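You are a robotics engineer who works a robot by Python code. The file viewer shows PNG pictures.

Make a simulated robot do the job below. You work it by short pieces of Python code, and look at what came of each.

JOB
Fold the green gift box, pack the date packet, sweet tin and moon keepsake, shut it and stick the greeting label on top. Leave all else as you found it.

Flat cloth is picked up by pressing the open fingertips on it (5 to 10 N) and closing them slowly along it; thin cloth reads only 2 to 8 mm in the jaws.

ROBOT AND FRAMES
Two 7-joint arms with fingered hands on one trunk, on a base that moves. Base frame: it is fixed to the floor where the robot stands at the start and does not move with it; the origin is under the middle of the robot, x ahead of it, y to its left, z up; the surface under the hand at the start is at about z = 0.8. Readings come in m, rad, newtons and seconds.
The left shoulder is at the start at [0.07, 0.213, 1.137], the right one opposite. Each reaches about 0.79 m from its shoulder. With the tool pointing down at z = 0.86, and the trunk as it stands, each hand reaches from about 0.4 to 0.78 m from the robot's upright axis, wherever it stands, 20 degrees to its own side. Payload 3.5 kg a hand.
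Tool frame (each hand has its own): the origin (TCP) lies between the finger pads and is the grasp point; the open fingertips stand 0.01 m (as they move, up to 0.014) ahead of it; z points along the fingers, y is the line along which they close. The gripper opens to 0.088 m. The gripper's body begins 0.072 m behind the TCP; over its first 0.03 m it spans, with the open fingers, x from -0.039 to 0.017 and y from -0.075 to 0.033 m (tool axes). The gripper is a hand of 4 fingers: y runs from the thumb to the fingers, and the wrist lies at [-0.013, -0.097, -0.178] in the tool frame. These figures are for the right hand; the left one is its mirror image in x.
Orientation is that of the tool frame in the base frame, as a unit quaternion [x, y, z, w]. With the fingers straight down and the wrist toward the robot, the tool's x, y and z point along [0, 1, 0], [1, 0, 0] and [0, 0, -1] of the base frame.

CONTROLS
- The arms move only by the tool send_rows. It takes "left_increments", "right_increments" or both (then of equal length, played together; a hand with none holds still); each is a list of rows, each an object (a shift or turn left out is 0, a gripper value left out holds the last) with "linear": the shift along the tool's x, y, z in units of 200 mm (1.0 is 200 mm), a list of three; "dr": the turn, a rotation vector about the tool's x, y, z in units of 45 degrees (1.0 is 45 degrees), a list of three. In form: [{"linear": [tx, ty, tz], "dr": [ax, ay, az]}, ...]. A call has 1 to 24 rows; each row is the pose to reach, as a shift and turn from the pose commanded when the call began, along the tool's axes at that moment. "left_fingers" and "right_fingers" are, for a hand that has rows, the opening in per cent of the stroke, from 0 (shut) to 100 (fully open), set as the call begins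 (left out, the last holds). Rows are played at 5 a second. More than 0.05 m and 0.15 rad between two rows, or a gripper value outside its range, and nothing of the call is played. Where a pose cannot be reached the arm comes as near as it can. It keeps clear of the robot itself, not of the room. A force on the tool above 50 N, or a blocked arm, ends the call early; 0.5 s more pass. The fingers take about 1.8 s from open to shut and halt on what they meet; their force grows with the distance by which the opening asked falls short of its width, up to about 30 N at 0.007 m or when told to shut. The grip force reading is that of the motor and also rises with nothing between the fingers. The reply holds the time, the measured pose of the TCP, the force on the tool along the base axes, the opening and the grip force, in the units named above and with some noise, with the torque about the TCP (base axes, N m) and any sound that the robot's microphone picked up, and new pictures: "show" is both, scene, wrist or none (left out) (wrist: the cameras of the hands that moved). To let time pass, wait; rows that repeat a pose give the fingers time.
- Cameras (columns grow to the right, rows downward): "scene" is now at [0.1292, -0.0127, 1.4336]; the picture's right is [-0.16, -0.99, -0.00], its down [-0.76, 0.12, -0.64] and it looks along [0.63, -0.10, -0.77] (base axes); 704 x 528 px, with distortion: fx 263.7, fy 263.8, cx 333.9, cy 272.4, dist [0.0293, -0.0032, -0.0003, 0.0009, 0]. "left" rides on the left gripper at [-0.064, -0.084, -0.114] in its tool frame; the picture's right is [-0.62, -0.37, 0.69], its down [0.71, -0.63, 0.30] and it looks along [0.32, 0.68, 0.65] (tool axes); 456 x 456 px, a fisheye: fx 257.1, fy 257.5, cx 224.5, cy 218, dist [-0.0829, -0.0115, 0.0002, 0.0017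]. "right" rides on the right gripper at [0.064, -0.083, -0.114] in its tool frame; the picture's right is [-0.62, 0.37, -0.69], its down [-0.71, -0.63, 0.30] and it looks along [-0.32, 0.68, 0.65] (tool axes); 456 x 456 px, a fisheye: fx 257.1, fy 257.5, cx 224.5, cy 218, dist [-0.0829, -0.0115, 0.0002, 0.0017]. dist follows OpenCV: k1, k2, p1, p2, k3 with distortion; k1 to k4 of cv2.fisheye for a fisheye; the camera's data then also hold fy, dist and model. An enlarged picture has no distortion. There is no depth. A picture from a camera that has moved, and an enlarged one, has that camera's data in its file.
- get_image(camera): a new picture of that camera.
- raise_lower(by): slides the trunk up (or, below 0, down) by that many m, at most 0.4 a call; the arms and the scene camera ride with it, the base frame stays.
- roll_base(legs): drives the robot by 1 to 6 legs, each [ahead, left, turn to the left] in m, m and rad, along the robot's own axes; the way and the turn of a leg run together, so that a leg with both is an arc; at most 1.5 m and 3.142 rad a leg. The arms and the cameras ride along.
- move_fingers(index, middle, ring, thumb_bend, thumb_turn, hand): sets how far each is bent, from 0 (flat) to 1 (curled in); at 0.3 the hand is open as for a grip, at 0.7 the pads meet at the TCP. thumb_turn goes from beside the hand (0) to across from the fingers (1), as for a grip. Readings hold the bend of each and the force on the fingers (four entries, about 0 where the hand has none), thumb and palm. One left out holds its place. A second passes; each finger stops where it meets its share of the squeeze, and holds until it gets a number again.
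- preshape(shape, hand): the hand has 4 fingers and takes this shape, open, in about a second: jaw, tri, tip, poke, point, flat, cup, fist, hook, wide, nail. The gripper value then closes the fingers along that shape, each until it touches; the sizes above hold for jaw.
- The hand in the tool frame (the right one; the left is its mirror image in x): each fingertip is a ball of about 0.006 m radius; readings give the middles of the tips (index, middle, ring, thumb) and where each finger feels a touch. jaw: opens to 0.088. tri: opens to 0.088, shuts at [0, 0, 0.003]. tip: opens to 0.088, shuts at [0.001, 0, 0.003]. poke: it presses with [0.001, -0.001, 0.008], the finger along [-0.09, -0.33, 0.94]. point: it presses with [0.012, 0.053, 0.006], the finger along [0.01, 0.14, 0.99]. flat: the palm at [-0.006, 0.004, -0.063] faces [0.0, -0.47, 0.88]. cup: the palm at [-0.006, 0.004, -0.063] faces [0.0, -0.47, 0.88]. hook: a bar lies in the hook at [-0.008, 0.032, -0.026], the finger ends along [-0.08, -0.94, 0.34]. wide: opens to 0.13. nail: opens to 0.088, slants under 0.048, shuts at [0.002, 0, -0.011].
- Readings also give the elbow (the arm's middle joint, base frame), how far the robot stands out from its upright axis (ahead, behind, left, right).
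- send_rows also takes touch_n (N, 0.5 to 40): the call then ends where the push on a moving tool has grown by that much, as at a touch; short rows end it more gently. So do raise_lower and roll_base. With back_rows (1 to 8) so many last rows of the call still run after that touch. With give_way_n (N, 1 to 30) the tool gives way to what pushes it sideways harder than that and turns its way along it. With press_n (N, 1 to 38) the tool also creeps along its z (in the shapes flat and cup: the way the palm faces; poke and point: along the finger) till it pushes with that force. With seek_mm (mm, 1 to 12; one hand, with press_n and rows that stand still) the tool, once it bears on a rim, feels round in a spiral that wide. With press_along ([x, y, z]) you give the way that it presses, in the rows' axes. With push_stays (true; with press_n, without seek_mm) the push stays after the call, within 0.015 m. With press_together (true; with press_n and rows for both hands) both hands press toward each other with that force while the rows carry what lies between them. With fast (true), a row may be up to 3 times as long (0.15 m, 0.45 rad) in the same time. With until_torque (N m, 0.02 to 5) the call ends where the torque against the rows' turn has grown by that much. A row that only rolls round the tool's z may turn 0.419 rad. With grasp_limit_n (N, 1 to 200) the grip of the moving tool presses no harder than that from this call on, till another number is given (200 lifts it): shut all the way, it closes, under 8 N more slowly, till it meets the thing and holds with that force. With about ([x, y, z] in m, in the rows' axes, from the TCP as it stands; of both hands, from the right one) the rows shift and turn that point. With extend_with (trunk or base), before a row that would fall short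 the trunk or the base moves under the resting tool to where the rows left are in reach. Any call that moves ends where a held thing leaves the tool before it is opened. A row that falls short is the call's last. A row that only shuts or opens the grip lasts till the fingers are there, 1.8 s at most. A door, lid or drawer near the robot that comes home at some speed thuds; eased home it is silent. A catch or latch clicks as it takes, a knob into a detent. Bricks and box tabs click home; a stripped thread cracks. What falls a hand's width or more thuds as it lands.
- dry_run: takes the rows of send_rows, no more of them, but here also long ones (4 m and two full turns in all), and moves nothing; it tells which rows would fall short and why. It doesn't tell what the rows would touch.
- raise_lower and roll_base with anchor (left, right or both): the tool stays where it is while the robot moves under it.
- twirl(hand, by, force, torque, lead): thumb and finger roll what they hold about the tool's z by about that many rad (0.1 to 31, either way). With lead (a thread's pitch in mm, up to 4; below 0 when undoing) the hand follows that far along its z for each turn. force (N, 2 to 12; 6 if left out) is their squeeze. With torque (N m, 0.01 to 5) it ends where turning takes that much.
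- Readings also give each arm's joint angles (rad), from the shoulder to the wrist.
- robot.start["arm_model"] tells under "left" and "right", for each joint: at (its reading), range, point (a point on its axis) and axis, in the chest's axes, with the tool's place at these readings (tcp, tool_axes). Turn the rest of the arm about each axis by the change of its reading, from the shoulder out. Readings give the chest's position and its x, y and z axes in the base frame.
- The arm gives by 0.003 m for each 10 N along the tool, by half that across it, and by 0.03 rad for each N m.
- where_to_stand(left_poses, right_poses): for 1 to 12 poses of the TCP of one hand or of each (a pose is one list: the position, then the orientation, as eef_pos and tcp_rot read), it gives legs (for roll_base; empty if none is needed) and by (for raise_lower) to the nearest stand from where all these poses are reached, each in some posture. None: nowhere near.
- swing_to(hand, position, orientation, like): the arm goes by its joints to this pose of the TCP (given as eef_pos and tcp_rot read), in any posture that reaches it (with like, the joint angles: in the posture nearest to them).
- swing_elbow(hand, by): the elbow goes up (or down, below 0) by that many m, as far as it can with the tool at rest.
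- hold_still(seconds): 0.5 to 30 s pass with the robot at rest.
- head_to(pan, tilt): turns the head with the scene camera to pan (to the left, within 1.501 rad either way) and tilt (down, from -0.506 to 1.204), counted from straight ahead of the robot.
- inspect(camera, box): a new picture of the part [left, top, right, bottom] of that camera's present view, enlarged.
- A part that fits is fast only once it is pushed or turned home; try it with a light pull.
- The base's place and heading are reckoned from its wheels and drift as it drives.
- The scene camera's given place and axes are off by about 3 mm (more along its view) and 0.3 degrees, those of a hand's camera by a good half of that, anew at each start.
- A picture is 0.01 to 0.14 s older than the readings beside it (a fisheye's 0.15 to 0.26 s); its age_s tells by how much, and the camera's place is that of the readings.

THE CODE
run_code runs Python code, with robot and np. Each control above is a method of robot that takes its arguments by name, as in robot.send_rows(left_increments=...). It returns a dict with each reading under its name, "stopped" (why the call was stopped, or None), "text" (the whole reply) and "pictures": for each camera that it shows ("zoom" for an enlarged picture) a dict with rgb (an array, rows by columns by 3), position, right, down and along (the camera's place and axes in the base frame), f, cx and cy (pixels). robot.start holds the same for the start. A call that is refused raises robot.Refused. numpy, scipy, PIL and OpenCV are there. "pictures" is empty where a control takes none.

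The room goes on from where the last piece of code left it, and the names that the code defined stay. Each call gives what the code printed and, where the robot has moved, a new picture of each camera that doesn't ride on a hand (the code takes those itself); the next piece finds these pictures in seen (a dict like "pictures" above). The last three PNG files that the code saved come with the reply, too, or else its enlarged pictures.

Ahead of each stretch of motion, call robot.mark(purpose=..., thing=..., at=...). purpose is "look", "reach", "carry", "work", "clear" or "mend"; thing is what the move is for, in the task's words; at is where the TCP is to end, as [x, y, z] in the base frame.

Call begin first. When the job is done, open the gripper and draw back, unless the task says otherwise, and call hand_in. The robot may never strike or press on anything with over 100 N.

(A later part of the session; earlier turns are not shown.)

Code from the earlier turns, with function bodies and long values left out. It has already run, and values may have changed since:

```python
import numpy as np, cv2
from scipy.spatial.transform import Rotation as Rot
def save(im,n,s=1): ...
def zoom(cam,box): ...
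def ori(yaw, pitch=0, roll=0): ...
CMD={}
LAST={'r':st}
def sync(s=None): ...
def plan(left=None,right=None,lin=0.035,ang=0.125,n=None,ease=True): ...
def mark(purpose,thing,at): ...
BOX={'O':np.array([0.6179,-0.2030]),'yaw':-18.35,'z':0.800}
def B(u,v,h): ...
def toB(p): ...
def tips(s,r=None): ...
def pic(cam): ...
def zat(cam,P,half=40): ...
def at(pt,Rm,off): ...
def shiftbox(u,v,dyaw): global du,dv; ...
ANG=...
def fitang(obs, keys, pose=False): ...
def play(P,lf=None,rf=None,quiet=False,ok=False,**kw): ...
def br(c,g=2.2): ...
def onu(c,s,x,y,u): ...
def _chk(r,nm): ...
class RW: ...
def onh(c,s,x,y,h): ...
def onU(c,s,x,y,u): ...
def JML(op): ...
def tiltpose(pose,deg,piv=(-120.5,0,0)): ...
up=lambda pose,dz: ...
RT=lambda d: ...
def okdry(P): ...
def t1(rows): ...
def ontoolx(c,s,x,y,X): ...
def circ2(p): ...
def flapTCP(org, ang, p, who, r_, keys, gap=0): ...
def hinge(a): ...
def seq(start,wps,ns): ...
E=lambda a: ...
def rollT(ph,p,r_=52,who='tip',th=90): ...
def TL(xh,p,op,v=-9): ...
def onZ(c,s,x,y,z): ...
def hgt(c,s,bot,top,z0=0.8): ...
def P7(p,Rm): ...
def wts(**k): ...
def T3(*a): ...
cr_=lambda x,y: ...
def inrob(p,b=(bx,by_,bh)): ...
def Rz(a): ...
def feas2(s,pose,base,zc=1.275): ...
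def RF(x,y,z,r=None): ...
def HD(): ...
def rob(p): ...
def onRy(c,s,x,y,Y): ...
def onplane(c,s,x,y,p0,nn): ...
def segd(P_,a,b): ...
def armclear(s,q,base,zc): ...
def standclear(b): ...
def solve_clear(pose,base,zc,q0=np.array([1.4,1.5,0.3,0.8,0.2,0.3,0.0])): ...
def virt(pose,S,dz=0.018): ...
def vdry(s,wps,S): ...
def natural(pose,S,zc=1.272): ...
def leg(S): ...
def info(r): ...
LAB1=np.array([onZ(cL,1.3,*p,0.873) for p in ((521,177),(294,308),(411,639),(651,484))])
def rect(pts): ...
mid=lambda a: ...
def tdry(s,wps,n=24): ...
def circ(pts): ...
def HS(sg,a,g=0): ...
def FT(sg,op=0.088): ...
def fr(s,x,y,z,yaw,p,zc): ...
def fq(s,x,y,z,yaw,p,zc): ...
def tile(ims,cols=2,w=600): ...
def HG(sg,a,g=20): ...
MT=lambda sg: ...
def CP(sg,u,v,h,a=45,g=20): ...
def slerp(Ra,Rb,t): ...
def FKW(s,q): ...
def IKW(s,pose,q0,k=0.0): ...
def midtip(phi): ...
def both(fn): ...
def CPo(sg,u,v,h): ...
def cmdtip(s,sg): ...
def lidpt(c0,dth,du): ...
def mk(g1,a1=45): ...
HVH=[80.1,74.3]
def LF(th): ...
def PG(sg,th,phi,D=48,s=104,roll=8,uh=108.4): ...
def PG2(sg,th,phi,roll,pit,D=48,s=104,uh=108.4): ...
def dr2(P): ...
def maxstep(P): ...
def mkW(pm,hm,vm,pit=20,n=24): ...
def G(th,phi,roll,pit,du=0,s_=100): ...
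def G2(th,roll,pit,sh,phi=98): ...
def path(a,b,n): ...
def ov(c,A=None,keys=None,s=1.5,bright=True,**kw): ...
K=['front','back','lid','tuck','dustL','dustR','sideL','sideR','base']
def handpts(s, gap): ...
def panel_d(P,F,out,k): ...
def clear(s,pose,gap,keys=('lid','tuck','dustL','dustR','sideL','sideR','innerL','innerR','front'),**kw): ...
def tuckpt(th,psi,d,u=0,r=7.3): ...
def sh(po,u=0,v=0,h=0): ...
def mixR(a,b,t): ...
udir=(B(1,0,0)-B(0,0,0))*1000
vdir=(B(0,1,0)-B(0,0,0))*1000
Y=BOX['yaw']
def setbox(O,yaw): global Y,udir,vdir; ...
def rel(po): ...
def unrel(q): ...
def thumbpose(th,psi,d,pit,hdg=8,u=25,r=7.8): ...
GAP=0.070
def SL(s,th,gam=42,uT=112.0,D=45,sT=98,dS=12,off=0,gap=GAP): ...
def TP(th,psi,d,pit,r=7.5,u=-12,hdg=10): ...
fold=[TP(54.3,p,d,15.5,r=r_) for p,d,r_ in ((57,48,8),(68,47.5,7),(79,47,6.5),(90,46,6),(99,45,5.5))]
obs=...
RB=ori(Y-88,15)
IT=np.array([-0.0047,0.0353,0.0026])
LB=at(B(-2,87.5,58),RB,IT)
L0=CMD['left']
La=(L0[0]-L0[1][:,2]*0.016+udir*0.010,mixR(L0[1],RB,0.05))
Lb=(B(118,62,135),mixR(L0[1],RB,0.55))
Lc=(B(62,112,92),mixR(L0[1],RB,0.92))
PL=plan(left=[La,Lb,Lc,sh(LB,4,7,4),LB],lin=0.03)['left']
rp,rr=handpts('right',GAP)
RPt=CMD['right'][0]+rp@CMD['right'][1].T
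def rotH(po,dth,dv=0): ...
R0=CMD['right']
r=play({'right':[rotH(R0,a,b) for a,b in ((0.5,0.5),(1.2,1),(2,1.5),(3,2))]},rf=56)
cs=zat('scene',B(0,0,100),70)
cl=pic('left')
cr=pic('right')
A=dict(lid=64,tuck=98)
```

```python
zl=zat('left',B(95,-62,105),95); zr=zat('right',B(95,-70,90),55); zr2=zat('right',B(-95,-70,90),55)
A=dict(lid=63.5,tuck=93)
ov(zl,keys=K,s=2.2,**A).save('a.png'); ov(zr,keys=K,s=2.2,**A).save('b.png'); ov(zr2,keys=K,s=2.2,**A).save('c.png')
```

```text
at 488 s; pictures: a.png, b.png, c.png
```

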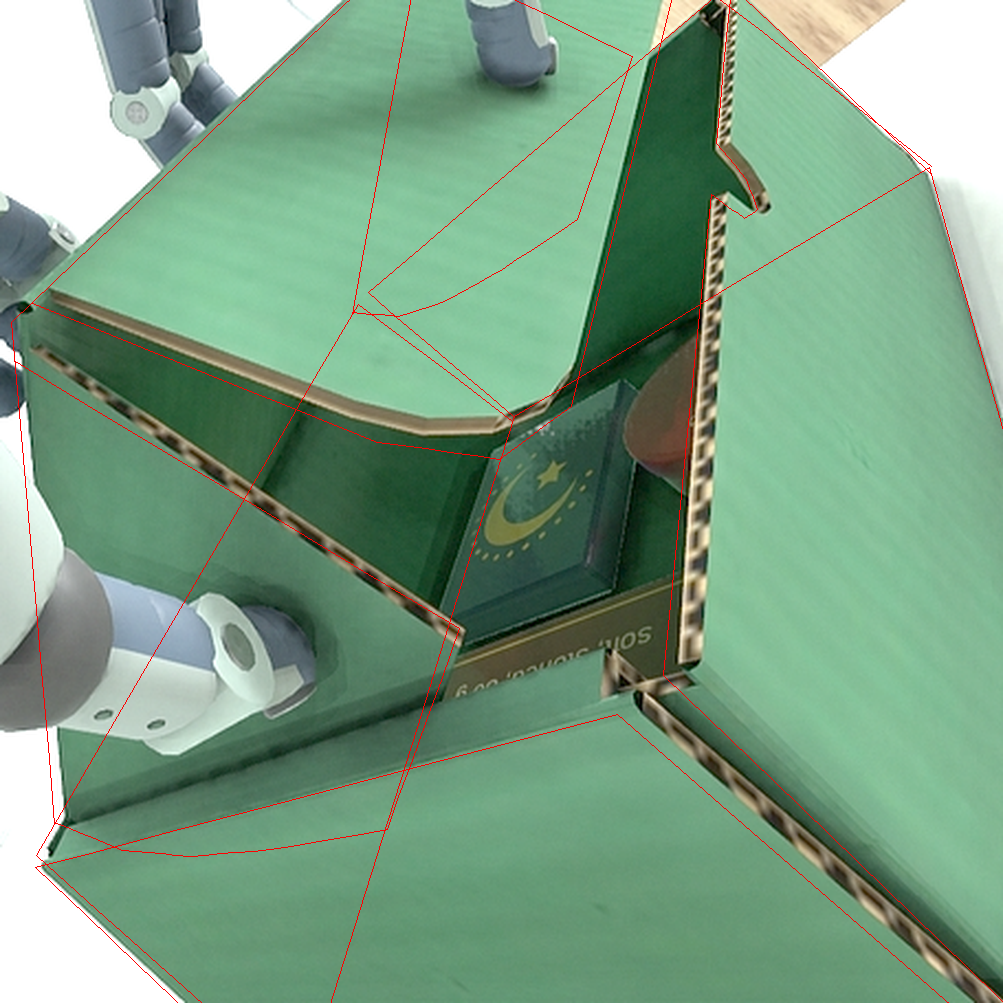

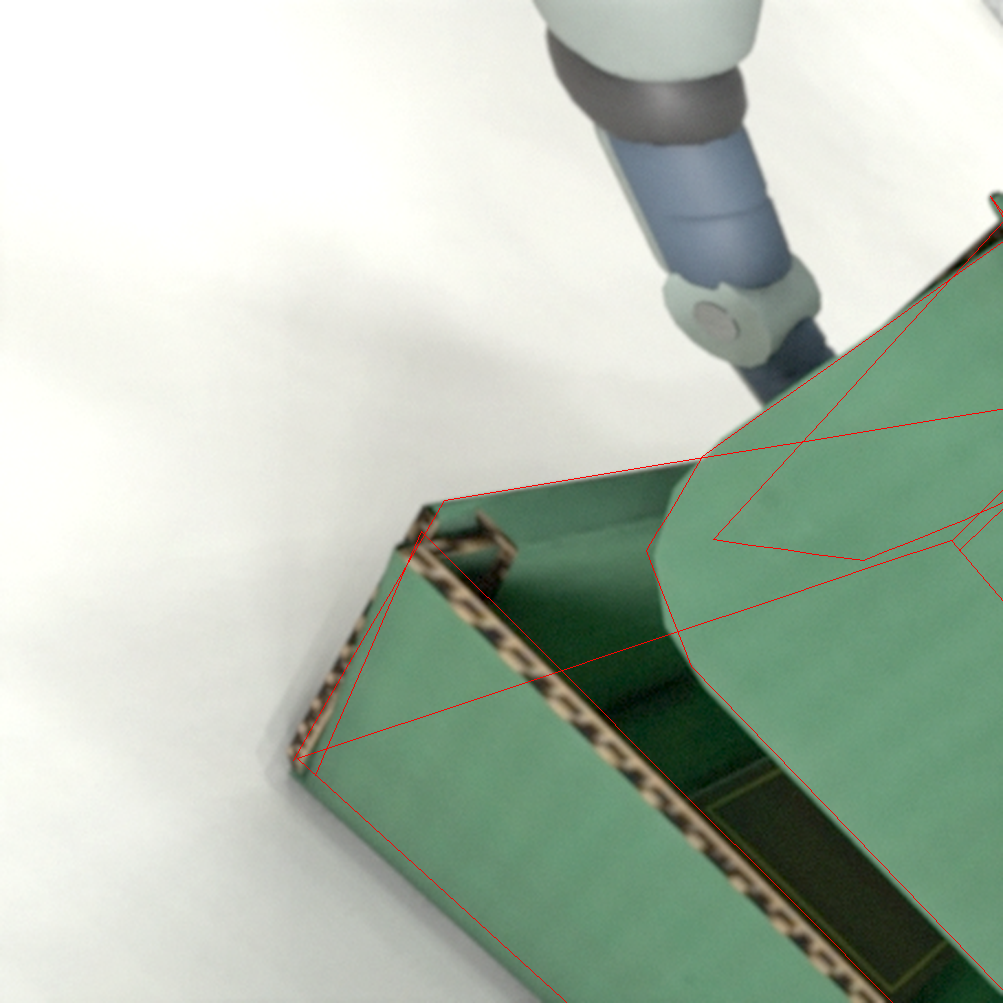

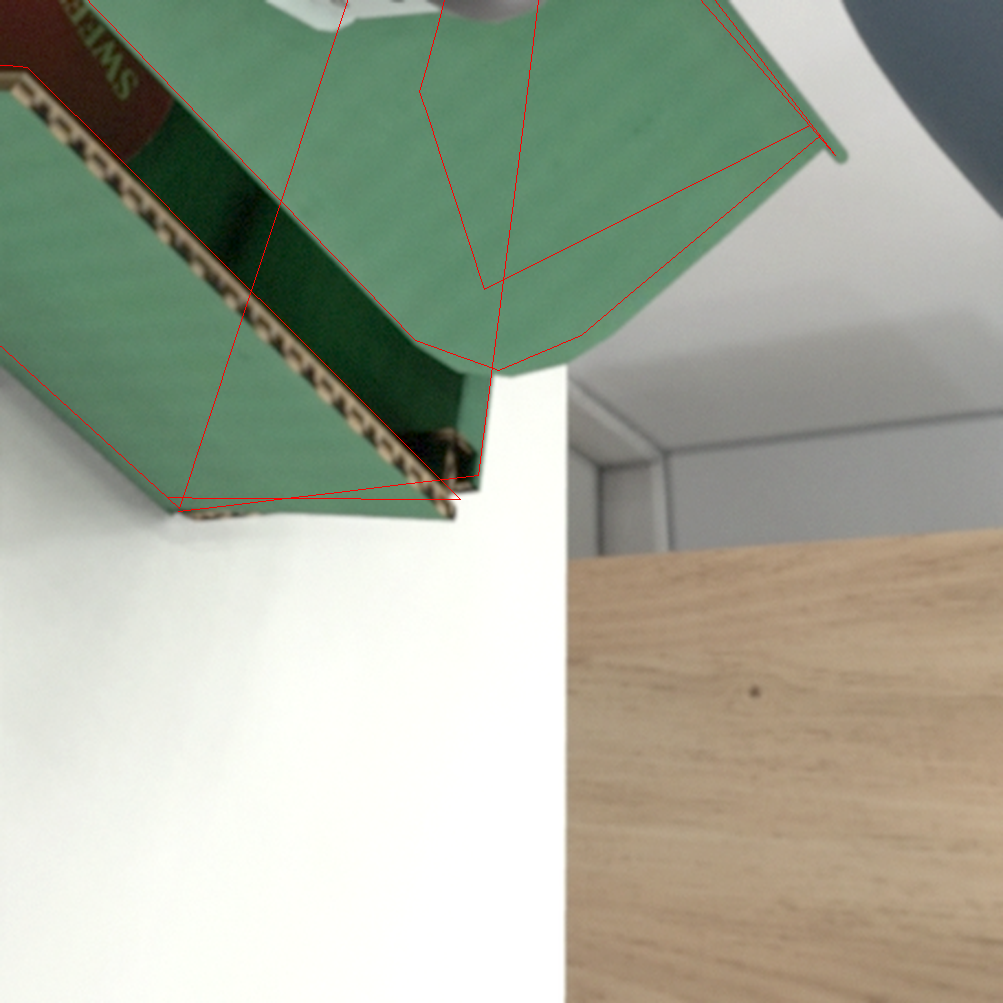

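```python
R0=CMD['right']; L0=CMD['left']
La=(L0[0]-L0[1][:,2]*0.014+udir*0.012,L0[1])
P={'right':[rotH(R0,a,b) for a,b in ((0.3,0.5),(0.8,1),(1.6,1.5),(2.6,2),(3.6,2))],'left':seq(L0,[La],[5])}
r=play(P,rf=47); print(r.get('heard')); print(tips('right'))
cl=pic('left'); cr=pic('right'); zl=zat('left',B(95,-62,100),95); zr=zat('right',B(0,-75,85),120)
A=dict(lid=67.5,tuck=98,dustL=89)
ov(zl,keys=K,s=2.2,**A).save('a.png'); ov(zr,keys=K,s=2.2,**A).save('b.png')
```

```text
t 489.5 stopped: None
  right p [ 0.528 -0.181  0.92 ] err mm [0.1 1.1 1.3] deg 0.4 F [-1.5, 0.0, 2.8] open 0.0487 ff [1.6, 2.4, 0.3, 0.0, 3.8, 0.0] q [1.35, 0.42, 0.98, 1.97, -0.1, 1.32, -1.24]
  left p [ 0.573 -0.074  0.932] err mm [-1.1 -1.3  1.1] deg 0.5 F [0.9, -0.1, 0.2] open 0.0581 ff [0.0, 0.0, 0.2, 0.1, 0.1, 0.0] q [0.93, 0.92, 1.36, 1.6, -0.44, -0.41, -2.07]
  * right_touch [[0.0045, 0.0276, 0.0066], [-0.0069, 0.0281, 0.0083], [-0.0234, 0.0223, 0.0026], [-0.0004, -0.0291, 0.0059]]
  * left joints allow a turn about the tool's z of [2.443, -1.745]
  * right joints allow a turn about the tool's z of [1.222, -2.967]
None
[[  6.7 -12.4 128.6]
 [ -7.1 -10.5 128.9]
 [-21.6 -12.8 130.7]
 [ -7.  -69.  105.6]]
at 490 s; pictures: scene, a.png, b.png
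```

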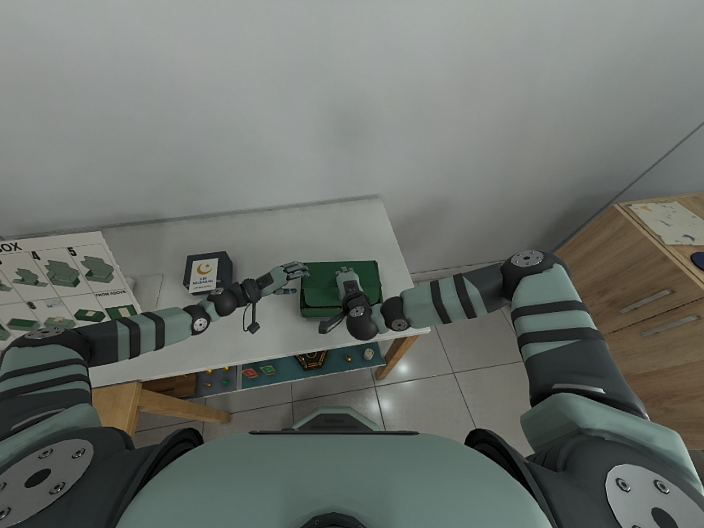

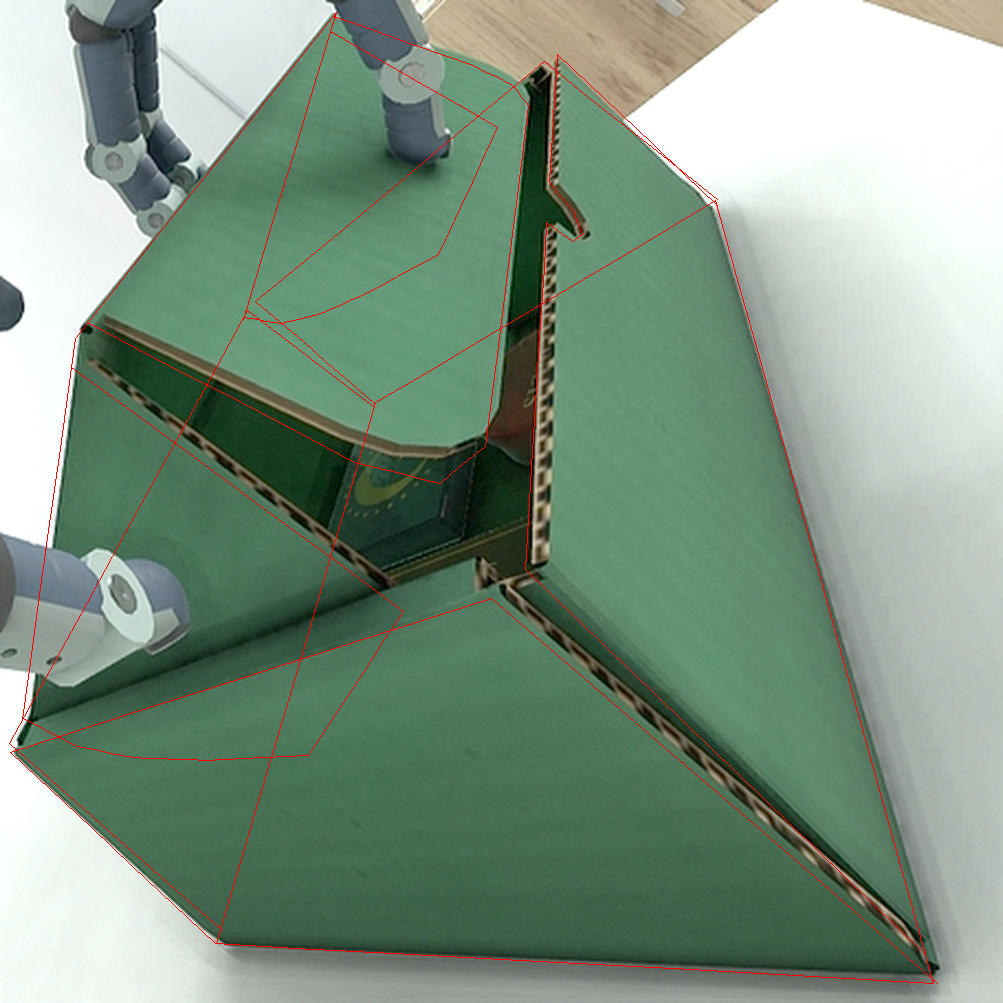

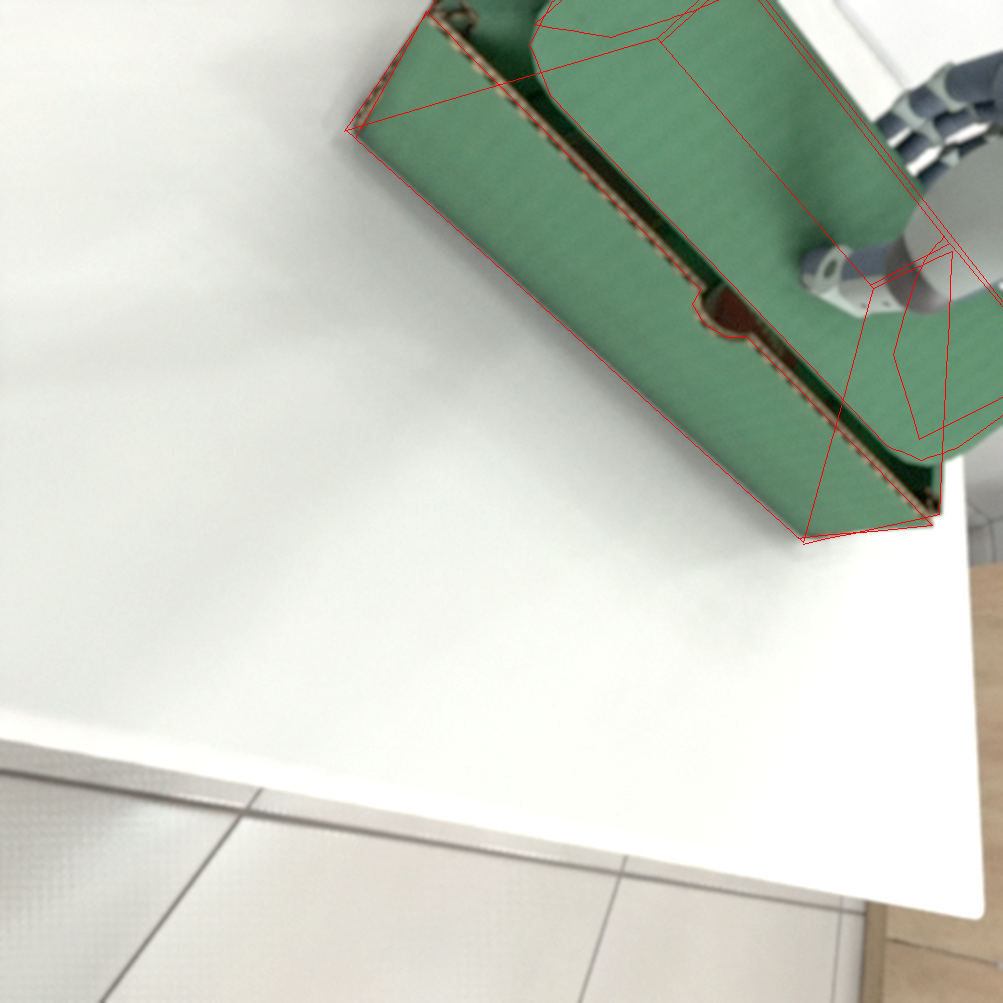

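```python
R0=CMD['right']; FT=np.array(r['right_fingertips'][1]); print(FT)
a1=[rotH(R0,a,b) for a,b in ((2.5,0.5),(5,1),(7.5,1))]
f1=toB(a1[-1][0]+a1[-1][1]@FT); print(f1.round(1), np.degrees(np.arcsin(a1[-1][1][2,1])))
sF=np.hypot(80.1-f1[1],f1[2]-74.3); sF=np.sqrt(sF**2-7.0**2); print(sF)
def FP(th,pit,hdg=8,s_=None,r_=7.0,u=None):
    s_=s_ or sF; t=np.radians(th); return at(B(f1[0] if u is None else u,80.1-s_*np.sin(t)+r_*np.cos(t),74.3+s_*np.cos(t)+r_*np.sin(t)),ori(Y+hdg,pit),FT)
a2=[FP(th,p) for th,p in ((74.5,24),(77.5,18.5),(80.5,13),(83.5,7.5),(86,3))]
for po in a1+a2: print(toB(po[0]+po[1]@FT).round(1),toB(po[0]+po[1]@np.array(r['right_fingertips'][3])).round(1))
P={'right':a1+a2}; t=dr2(P); print(t,maxstep(P))
if 'every row' in t:
    mark('work','lid of the gift box',FP(90,-4)[0])
    r=play({'right':a1}); print(r.get('heard')); print(tips('right'))
    zl=zat('left',B(95,-62,90),95); A=dict(lid=75,tuck=98,dustL=89); ov(zl,keys=K,s=2.2,**A).save('a.png')
```

```text
[-0.009  0.03   0.003]
[ -8.3 -15.4 115.2] 29.444590211783964
103.64592671846572
[ -8.3 -12.  123.4] [ -8.1 -69.5  98. ]
[ -8.3 -13.5 119.4] [ -8.1 -69.9  91.5]
[ -8.3 -15.4 115.2] [ -8.1 -70.5  84.9]
[ -8.3 -17.9 108.7] [ -7.5 -75.8  84. ]
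[ -8.3 -19.6 103.6] [ -7.8 -79.5  84.5]
[ -8.3 -21.   98.3] [ -8.  -82.5  85. ]
[ -8.3 -22.1  93. ] [ -8.2 -84.6  85.6]
[ -8.3 -22.8  88.5] [ -8.2 -85.7  86. ]
every row is in reach [np.float64(0.101)]
t 490.5 stopped: None
  right p [ 0.524 -0.18   0.904] err mm [-0.4  1.3  1.6] deg 0.1 F [-1.6, 0.8, 3.7] open 0.0481 ff [1.4, 2.7, 0.1, 0.0, 3.9, 0.0] q [1.52, 0.14, 0.56, 1.91, -0.36, 1.45, -1.02]
  * right_touch [[0.0041, 0.0262, 0.006], [-0.0075, 0.0282, 0.0092], None, [-0.0023, -0.0268, 0.0065]]
  * right joints allow a turn about the tool's z of [1.396, -0.873]
None
[[  6.8 -17.9 116.2]
 [ -7.2 -16.4 115.3]
 [-21.6 -18.6 118.3]
 [ -7.4 -70.1  86.2]]
at 490 s; pictures: scene, a.png
```

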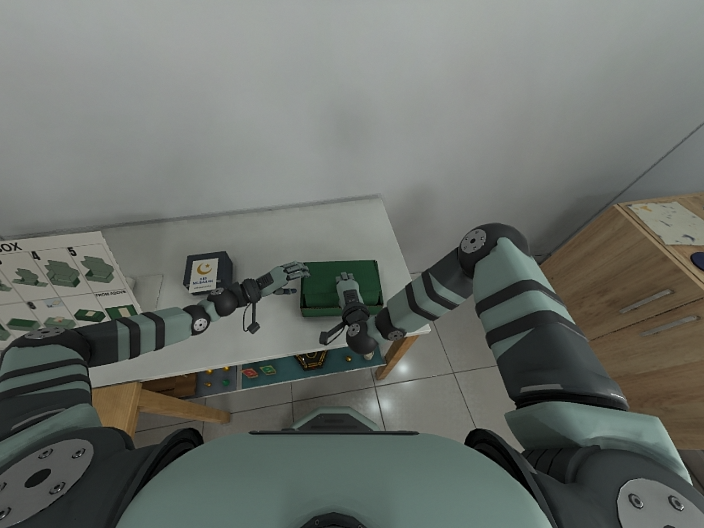

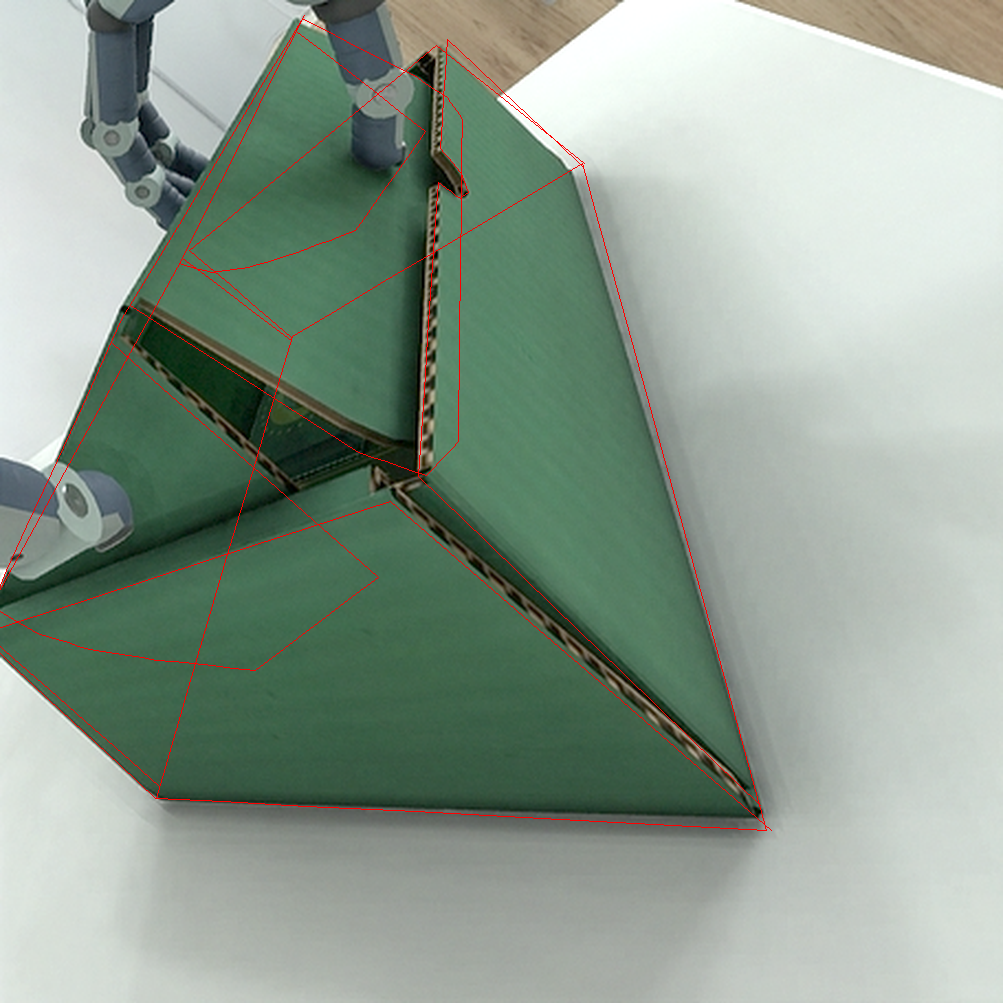

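```python
P={'right':a2+[FP(88,-1)]}; t=dr2(P); print(t,maxstep(P))
if 'every row' in t:
    r=play(P); print(r.get('heard')); print(tips('right'))
    zl=zat('left',B(95,-30,80),120); cs=zat('scene',B(0,0,70),60); A=dict(lid=91,tuck=85,dustL=89); ov(zl,keys=K,s=2.2,**A).save('a.png'); ov(cs,keys=K,**A).save('b.png')
```

```text
every row is in reach [np.float64(0.101)]
t 491.8 stopped: stopped in row 5 (right hand): the held thing left the tool; the commanded pose is now the measured one
  right p [ 0.519 -0.175  0.896] err mm [4.6 3.5 8.1] deg 13.0 F [0.6, 0.2, -0.4] open 0.0399 ff [0.0, 0.0, 0.1, 0.1, 0.0, 0.0] q [0.97, 0.52, 1.53, 1.92, 0.31, 1.25, -1.34]
  * right joints allow a turn about the tool's z of [1.222, -3.142]
  * stopped in row 5 (right hand) the held thing left the tool; the commanded pose is now the measured one
Traceback (most recent call last):
  File "code264", line 3, in <module>
    r=play(P); print(r.get('heard')); print(tips('right'))
  File "code112", line 5, in play
    if r['stopped'] and not ok and 'touch_n' not in kw: raise Stop(r['stopped'])
                                                        ^^^^^^^^^^^^^^^^^^^^^^^^
Stop: stopped in row 5 (right hand): the held thing left the tool; the commanded pose is now the measured one
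at 492 s; pictures: scene
```

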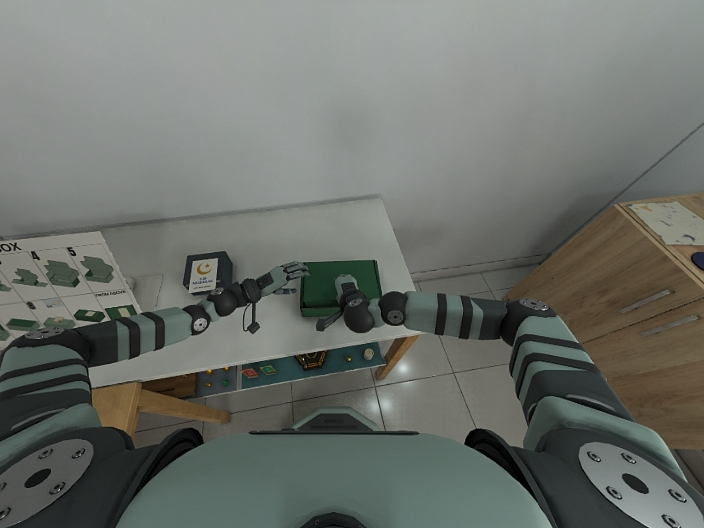

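```python
sync('right'); r=LAST['r']; print(tips('right'),r.get('heard'))
zl=zat('left',B(95,-30,80),120); cs=zat('scene',B(0,0,70),60); cr=pic('right'); A=dict(lid=88,tuck=85,dustL=89); ov(zl,keys=K,s=2.2,**A).save('a.png'); ov(cs,keys=K,**A).save('b.png'); ov(cr,keys=K,s=2.2,**A).save('c.png')
```

```text
[[  9.9 -25.2  98.8]
 [ -5.2 -22.8  98.6]
 [-17.9 -21.3 101.5]
 [ -3.3 -76.2  87.7]] None
at 492 s; pictures: a.png, b.png, c.png
```

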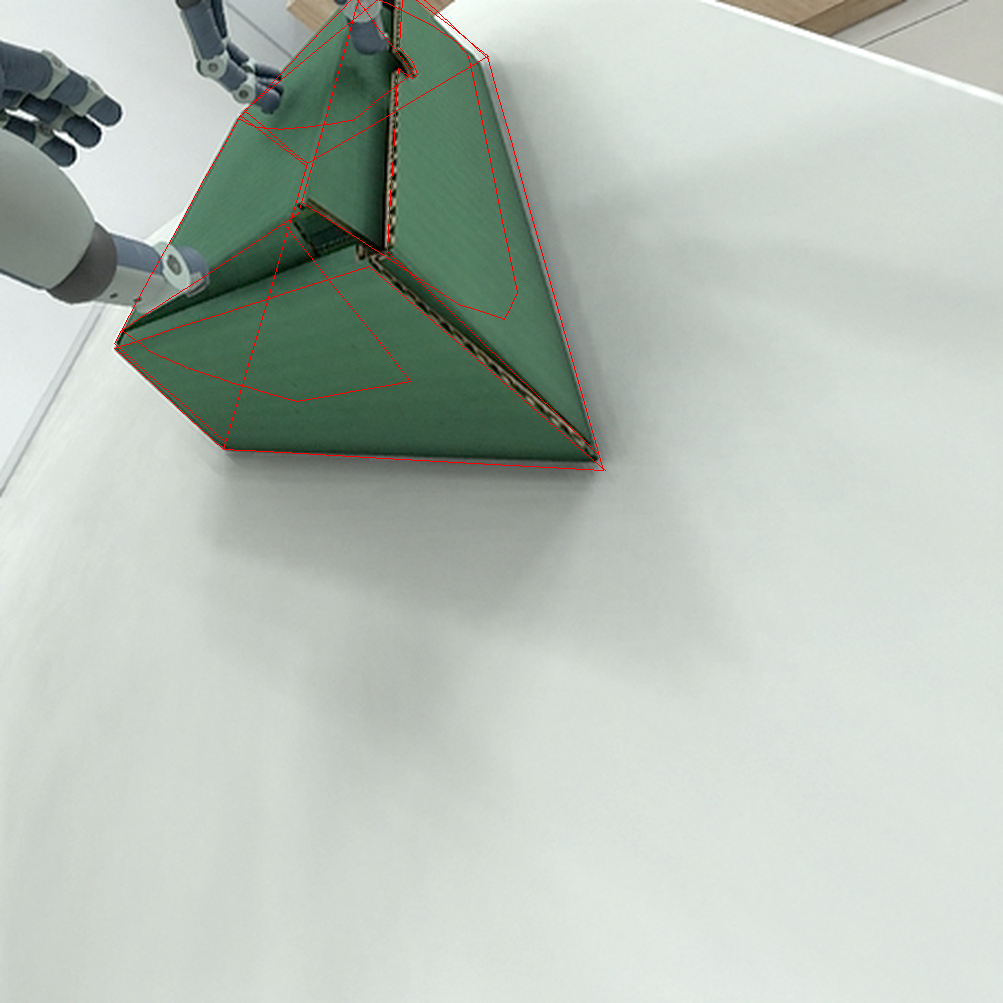

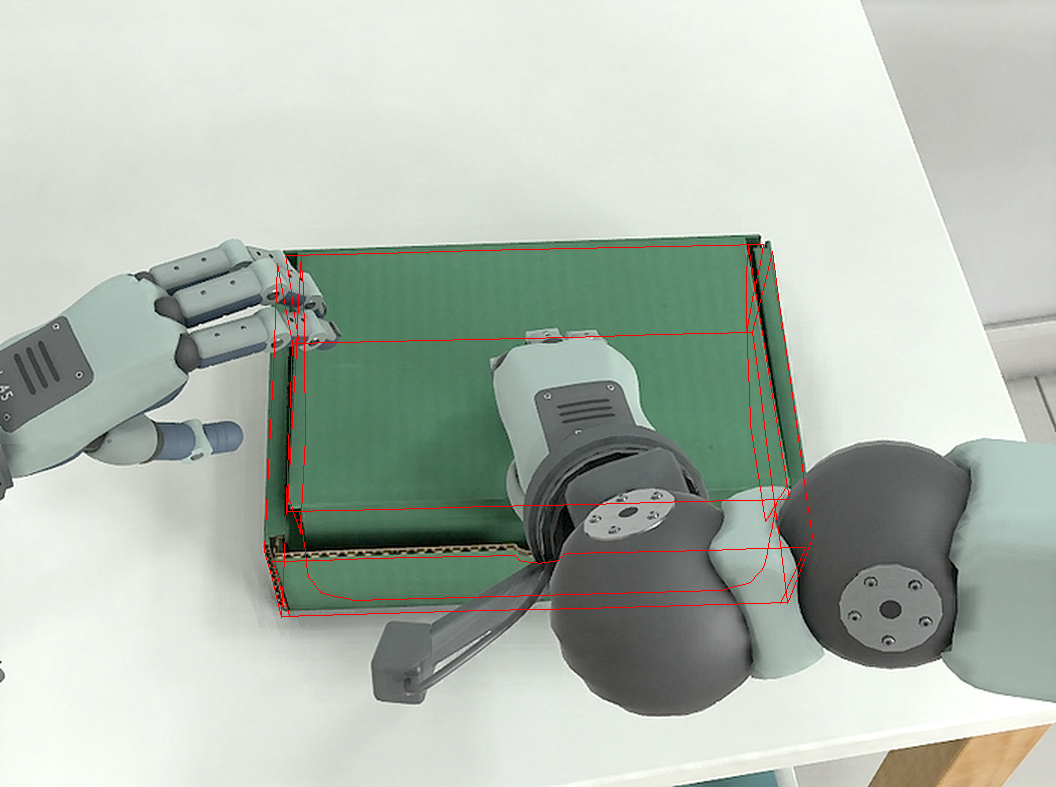

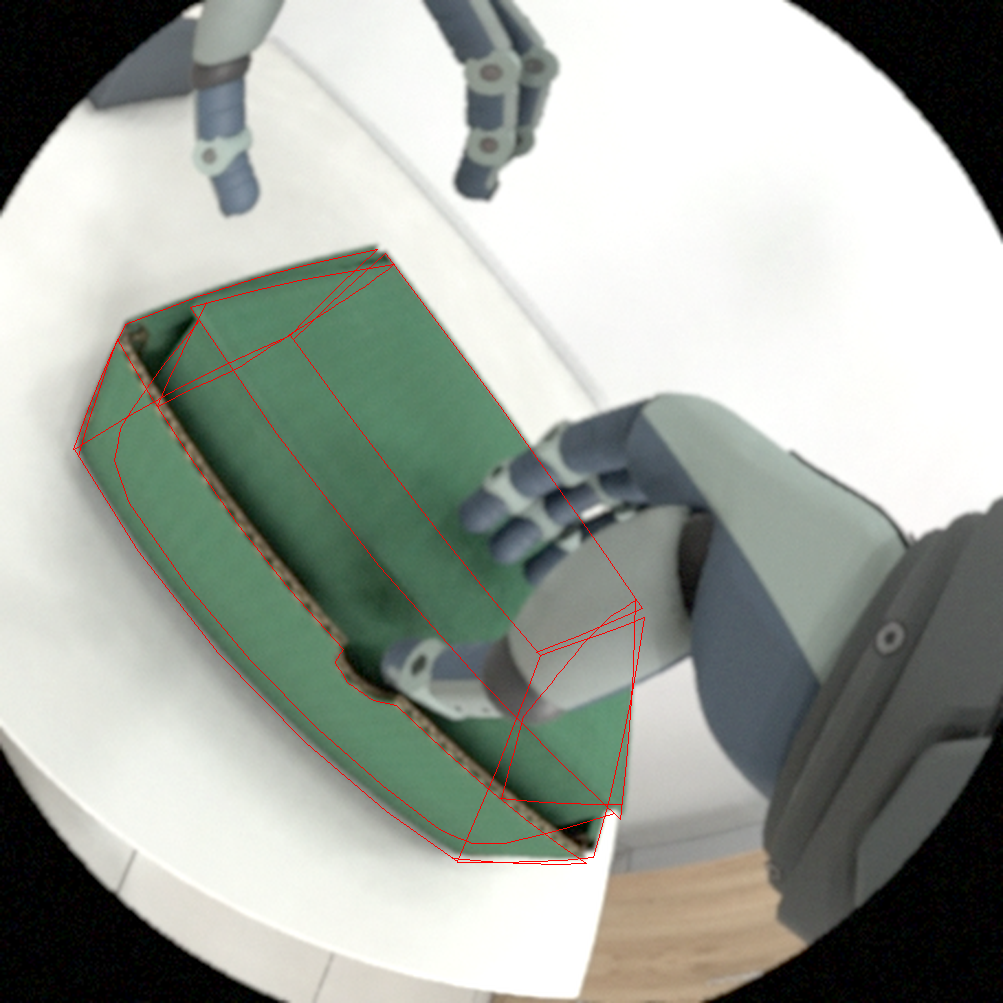

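```python
shiftbox(0,3,0); setbox(BOX['O'],BOX['yaw'])
FT=np.array(r['right_fingertips'][1]); f1=toB(CMD['right'][0]+CMD['right'][1]@FT); print(f1.round(1))
sF=110
a3=[FP(th,p) for th,p in ((84,6),(86,2),(88,-2),(90,-6),(91.5,-9),(93,-12),(94.5,-13))]
for po in a3: print(toB(po[0]+po[1]@FT).round(1),toB(po[0]+po[1]@np.array(r['right_fingertips'][3])).round(1))
P={'right':a3}; t=dr2(P); print(t,maxstep(P))
if 'every row' in t:
    mark('work','lid of the gift box (press it shut)',a3[-2][0])
    r=play(P,touch_n=11); print(r.get('heard')); print(tips('right'))
    zl=zat('left',B(95,-30,70),100); cs=zat('scene',B(0,0,70),60); A=dict(lid=94,tuck=82,dustL=89); ov(zl,keys=K,s=2.2,**A).save('a.png'); ov(cs,keys=K,**A).save('b.png')
```

```text
{'O': array([ 0.57 , -0.191]), 'yaw': np.float64(-15.814738046761384), 'z': 0.8}
[ -5.2 -25.8  98.6]
[ -5.2 -28.6  92.8] [ -3.5 -82.8  87.4]
[ -5.2 -29.1  89. ] [ -3.5 -83.6  87.4]
[ -5.2 -29.6  85.1] [ -3.5 -84.   87.3]
[ -5.2 -29.9  81.3] [ -3.5 -84.   87.2]
[ -5.2 -30.   78.4] [ -3.4 -83.8  87.1]
[ -5.2 -30.1  75.5] [ -3.4 -83.3  87. ]
[ -5.2 -30.1  72.6] [ -3.3 -83.1  85. ]
every row is in reach [np.float64(0.104)]
t 494.1 stopped: stopped in row 7 (right hand): the force on the tool changed by as much as was asked; the commanded pose now lies on the row's line, as far along as the tool got
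  right p [ 0.52  -0.173  0.887] err mm [3.2 0.9 5.5] deg 0.6 F [-0.5, 2.0, 3.7] open 0.0405 ff [3.1, 0.1, 0.0, 0.1, 0.0, 0.1] q [0.9, 0.24, 2.08, 1.52, 1.44, 0.99, -0.85]
  * right_touch [[0.008, 0.0276, 0.0106], None, None, None]
  * right joints allow a turn about the tool's z of [0.0, -1.571]
  * stopped in row 7 (right hand) the force on the tool changed by as much as was asked; the commanded pose now lies on the row's line, as far along as the tool got
None
[[ 11.8 -29.4  77.2]
 [ -1.9 -26.7  79. ]
 [-15.9 -24.4  80.9]
 [ -1.6 -80.3  90.3]]
at 494 s; pictures: scene, a.png, b.png
```

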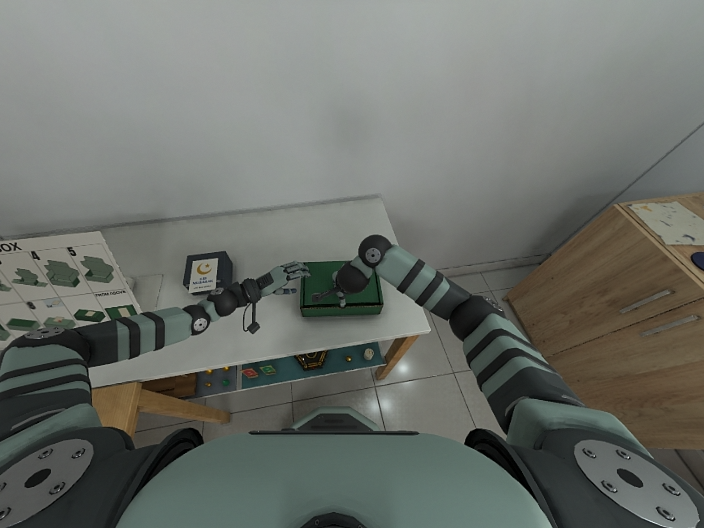

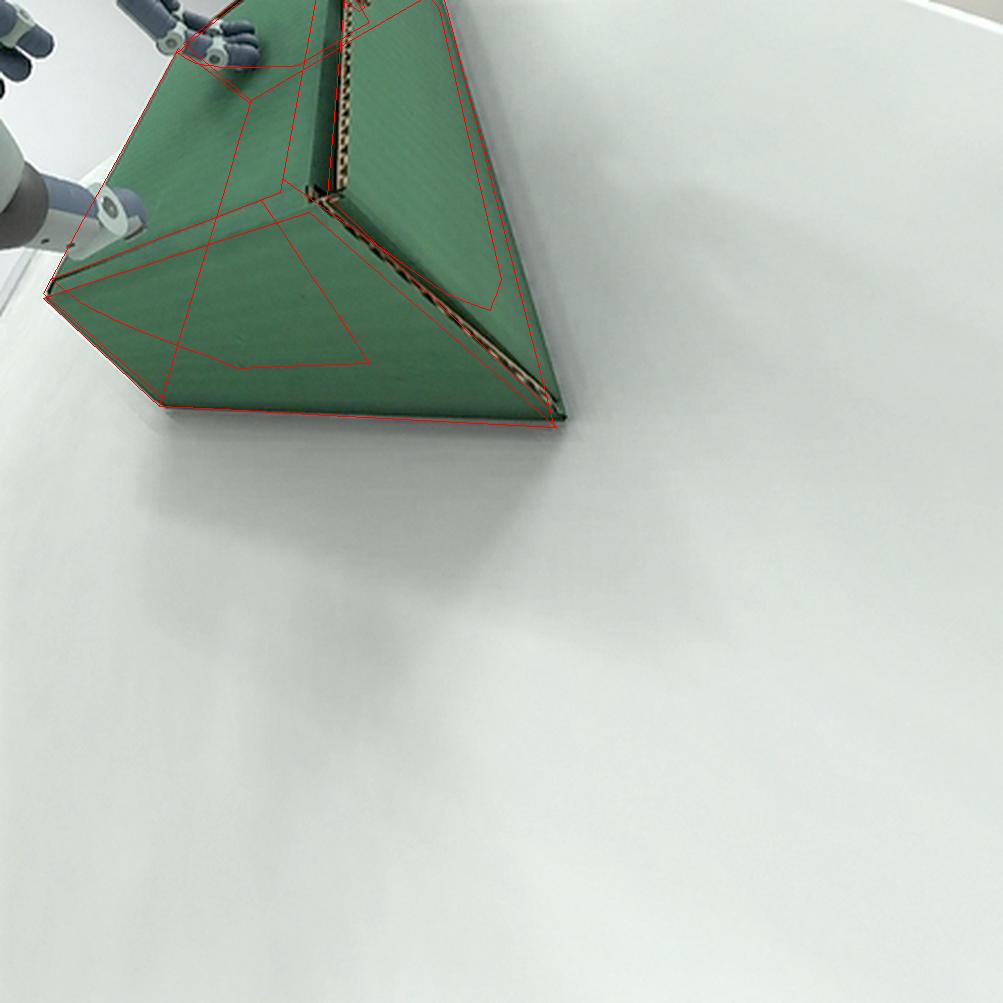

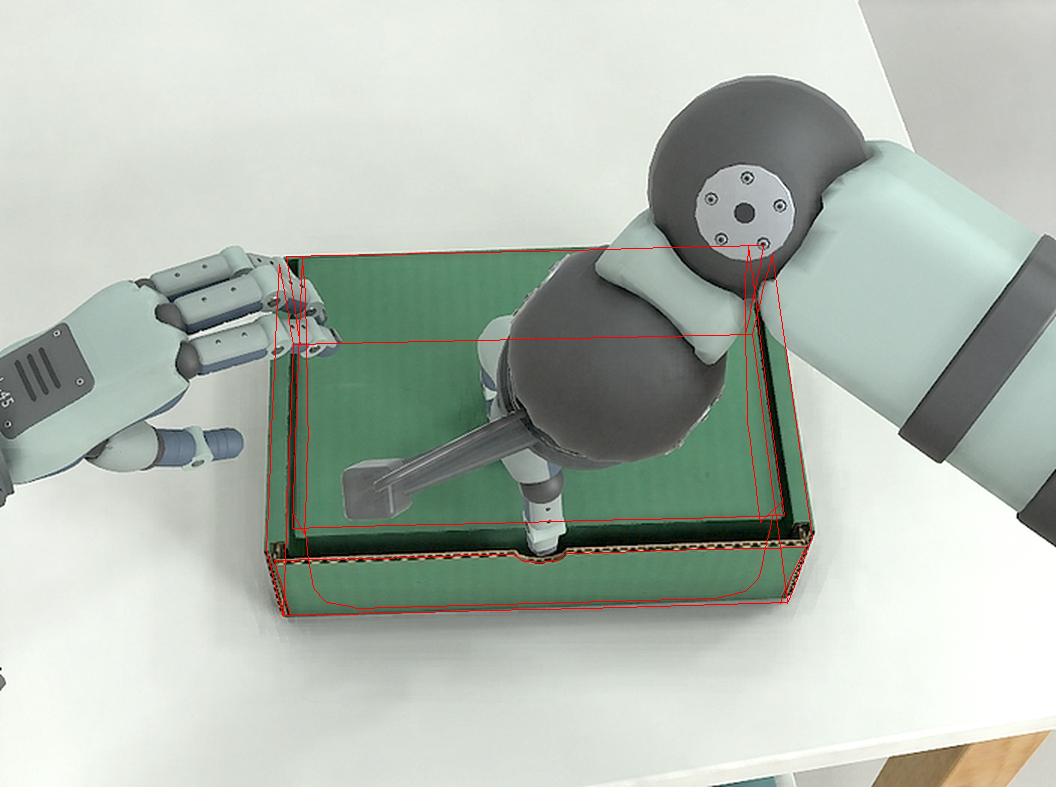

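```python
ANG.update(lid=96,tuck=82,dustL=89,dustR=89)
z1=zoom('scene',[0,225,160,345]); z2=zoom('scene',[170,240,250,300])
save(br(z1,1.7),'a.png',1.6); save(br(z2,1.7),'b.png',1.6)
print(LAB1); import os; print(sorted([f for f in os.listdir('.') if f.endswith('png')])[:80])
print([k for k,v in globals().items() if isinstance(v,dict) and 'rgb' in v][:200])
```

```text
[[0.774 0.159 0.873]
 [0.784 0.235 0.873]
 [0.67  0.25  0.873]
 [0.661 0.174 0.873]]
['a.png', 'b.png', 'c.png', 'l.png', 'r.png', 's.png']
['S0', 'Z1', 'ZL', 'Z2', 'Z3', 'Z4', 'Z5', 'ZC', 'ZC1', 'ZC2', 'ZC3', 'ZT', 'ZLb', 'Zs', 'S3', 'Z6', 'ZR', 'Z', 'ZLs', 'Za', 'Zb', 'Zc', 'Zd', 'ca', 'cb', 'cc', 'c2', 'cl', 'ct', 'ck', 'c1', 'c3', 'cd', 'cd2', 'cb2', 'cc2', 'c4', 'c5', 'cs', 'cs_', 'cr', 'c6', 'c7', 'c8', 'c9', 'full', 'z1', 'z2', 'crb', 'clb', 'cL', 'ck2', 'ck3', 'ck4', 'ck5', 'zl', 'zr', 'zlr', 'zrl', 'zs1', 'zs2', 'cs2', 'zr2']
at 494 s; pictures: a.png, b.png
```

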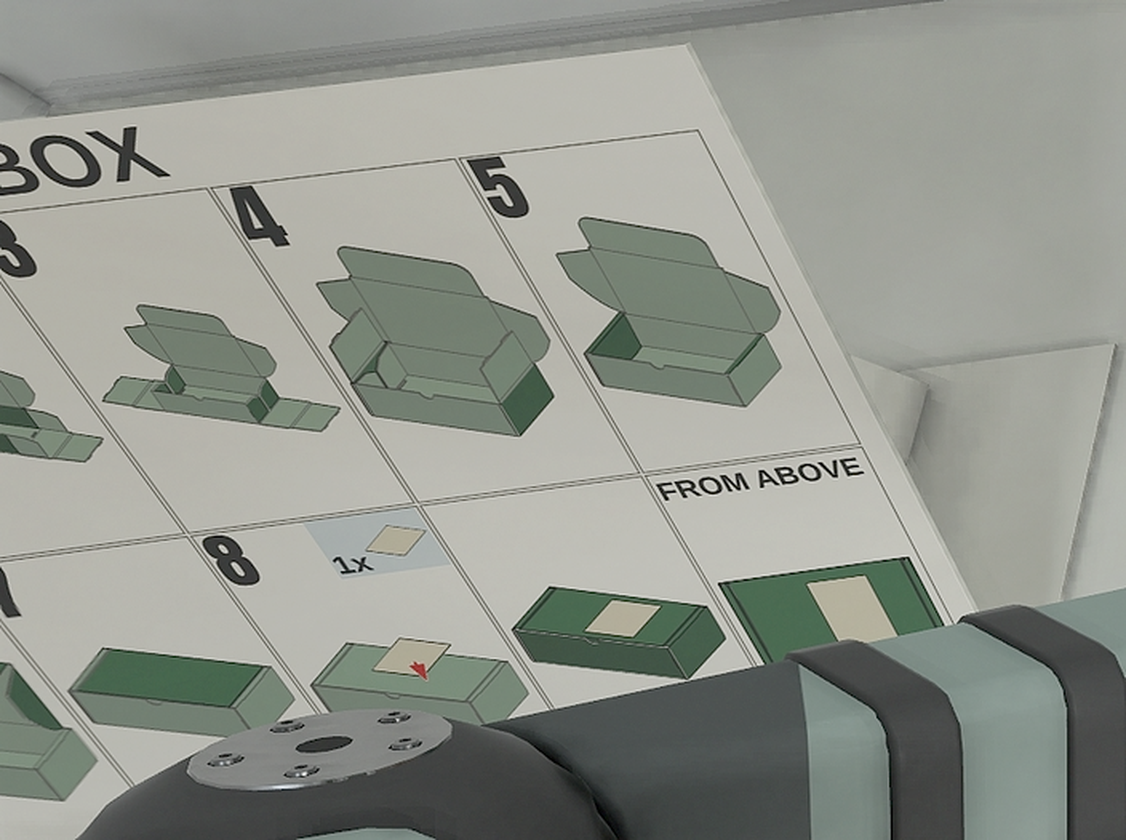

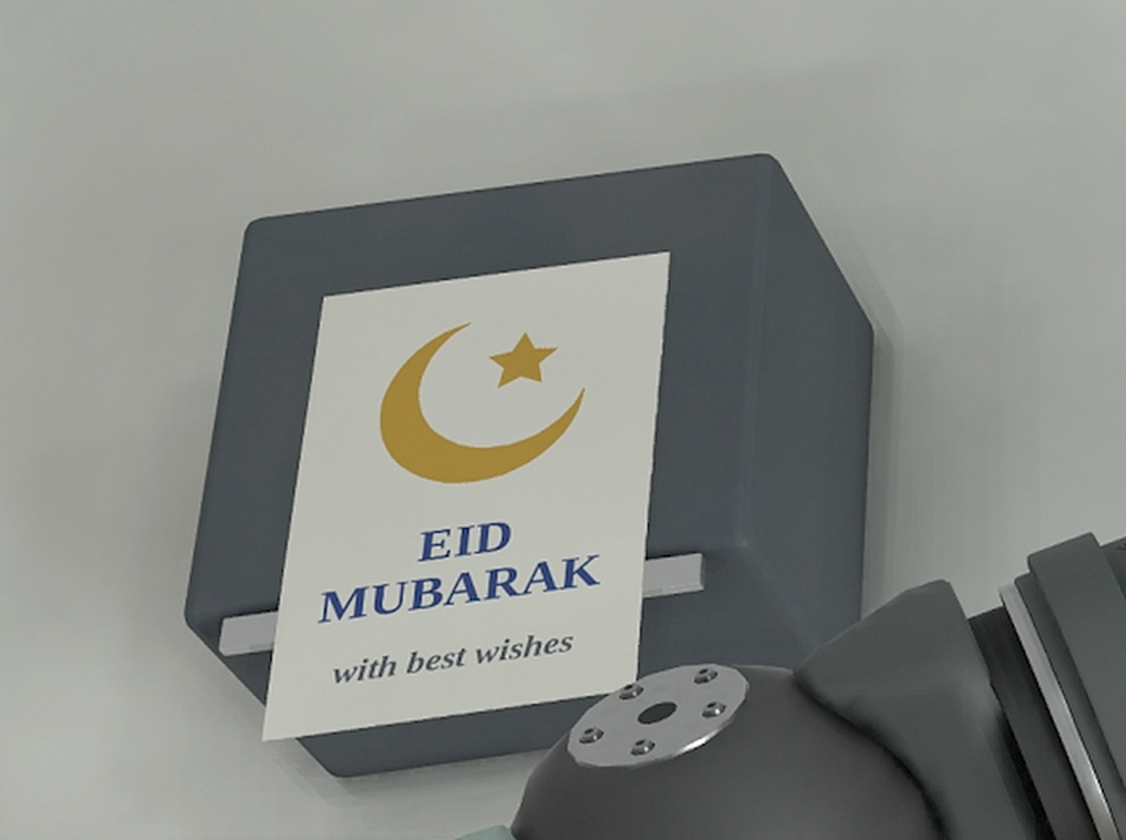

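```python
ims=[globals()[k] for k in ['ZC','ZC1','ZC2','ZC3','ZLb','ZL','ZLs','ZT']]
tile([br(i,1.7) for i in ims[:4]],2,750).save('a.png'); tile([br(i,1.7) for i in ims[4:]],2,750).save('b.png')
```

```text
at 494 s; pictures: a.png, b.png
```

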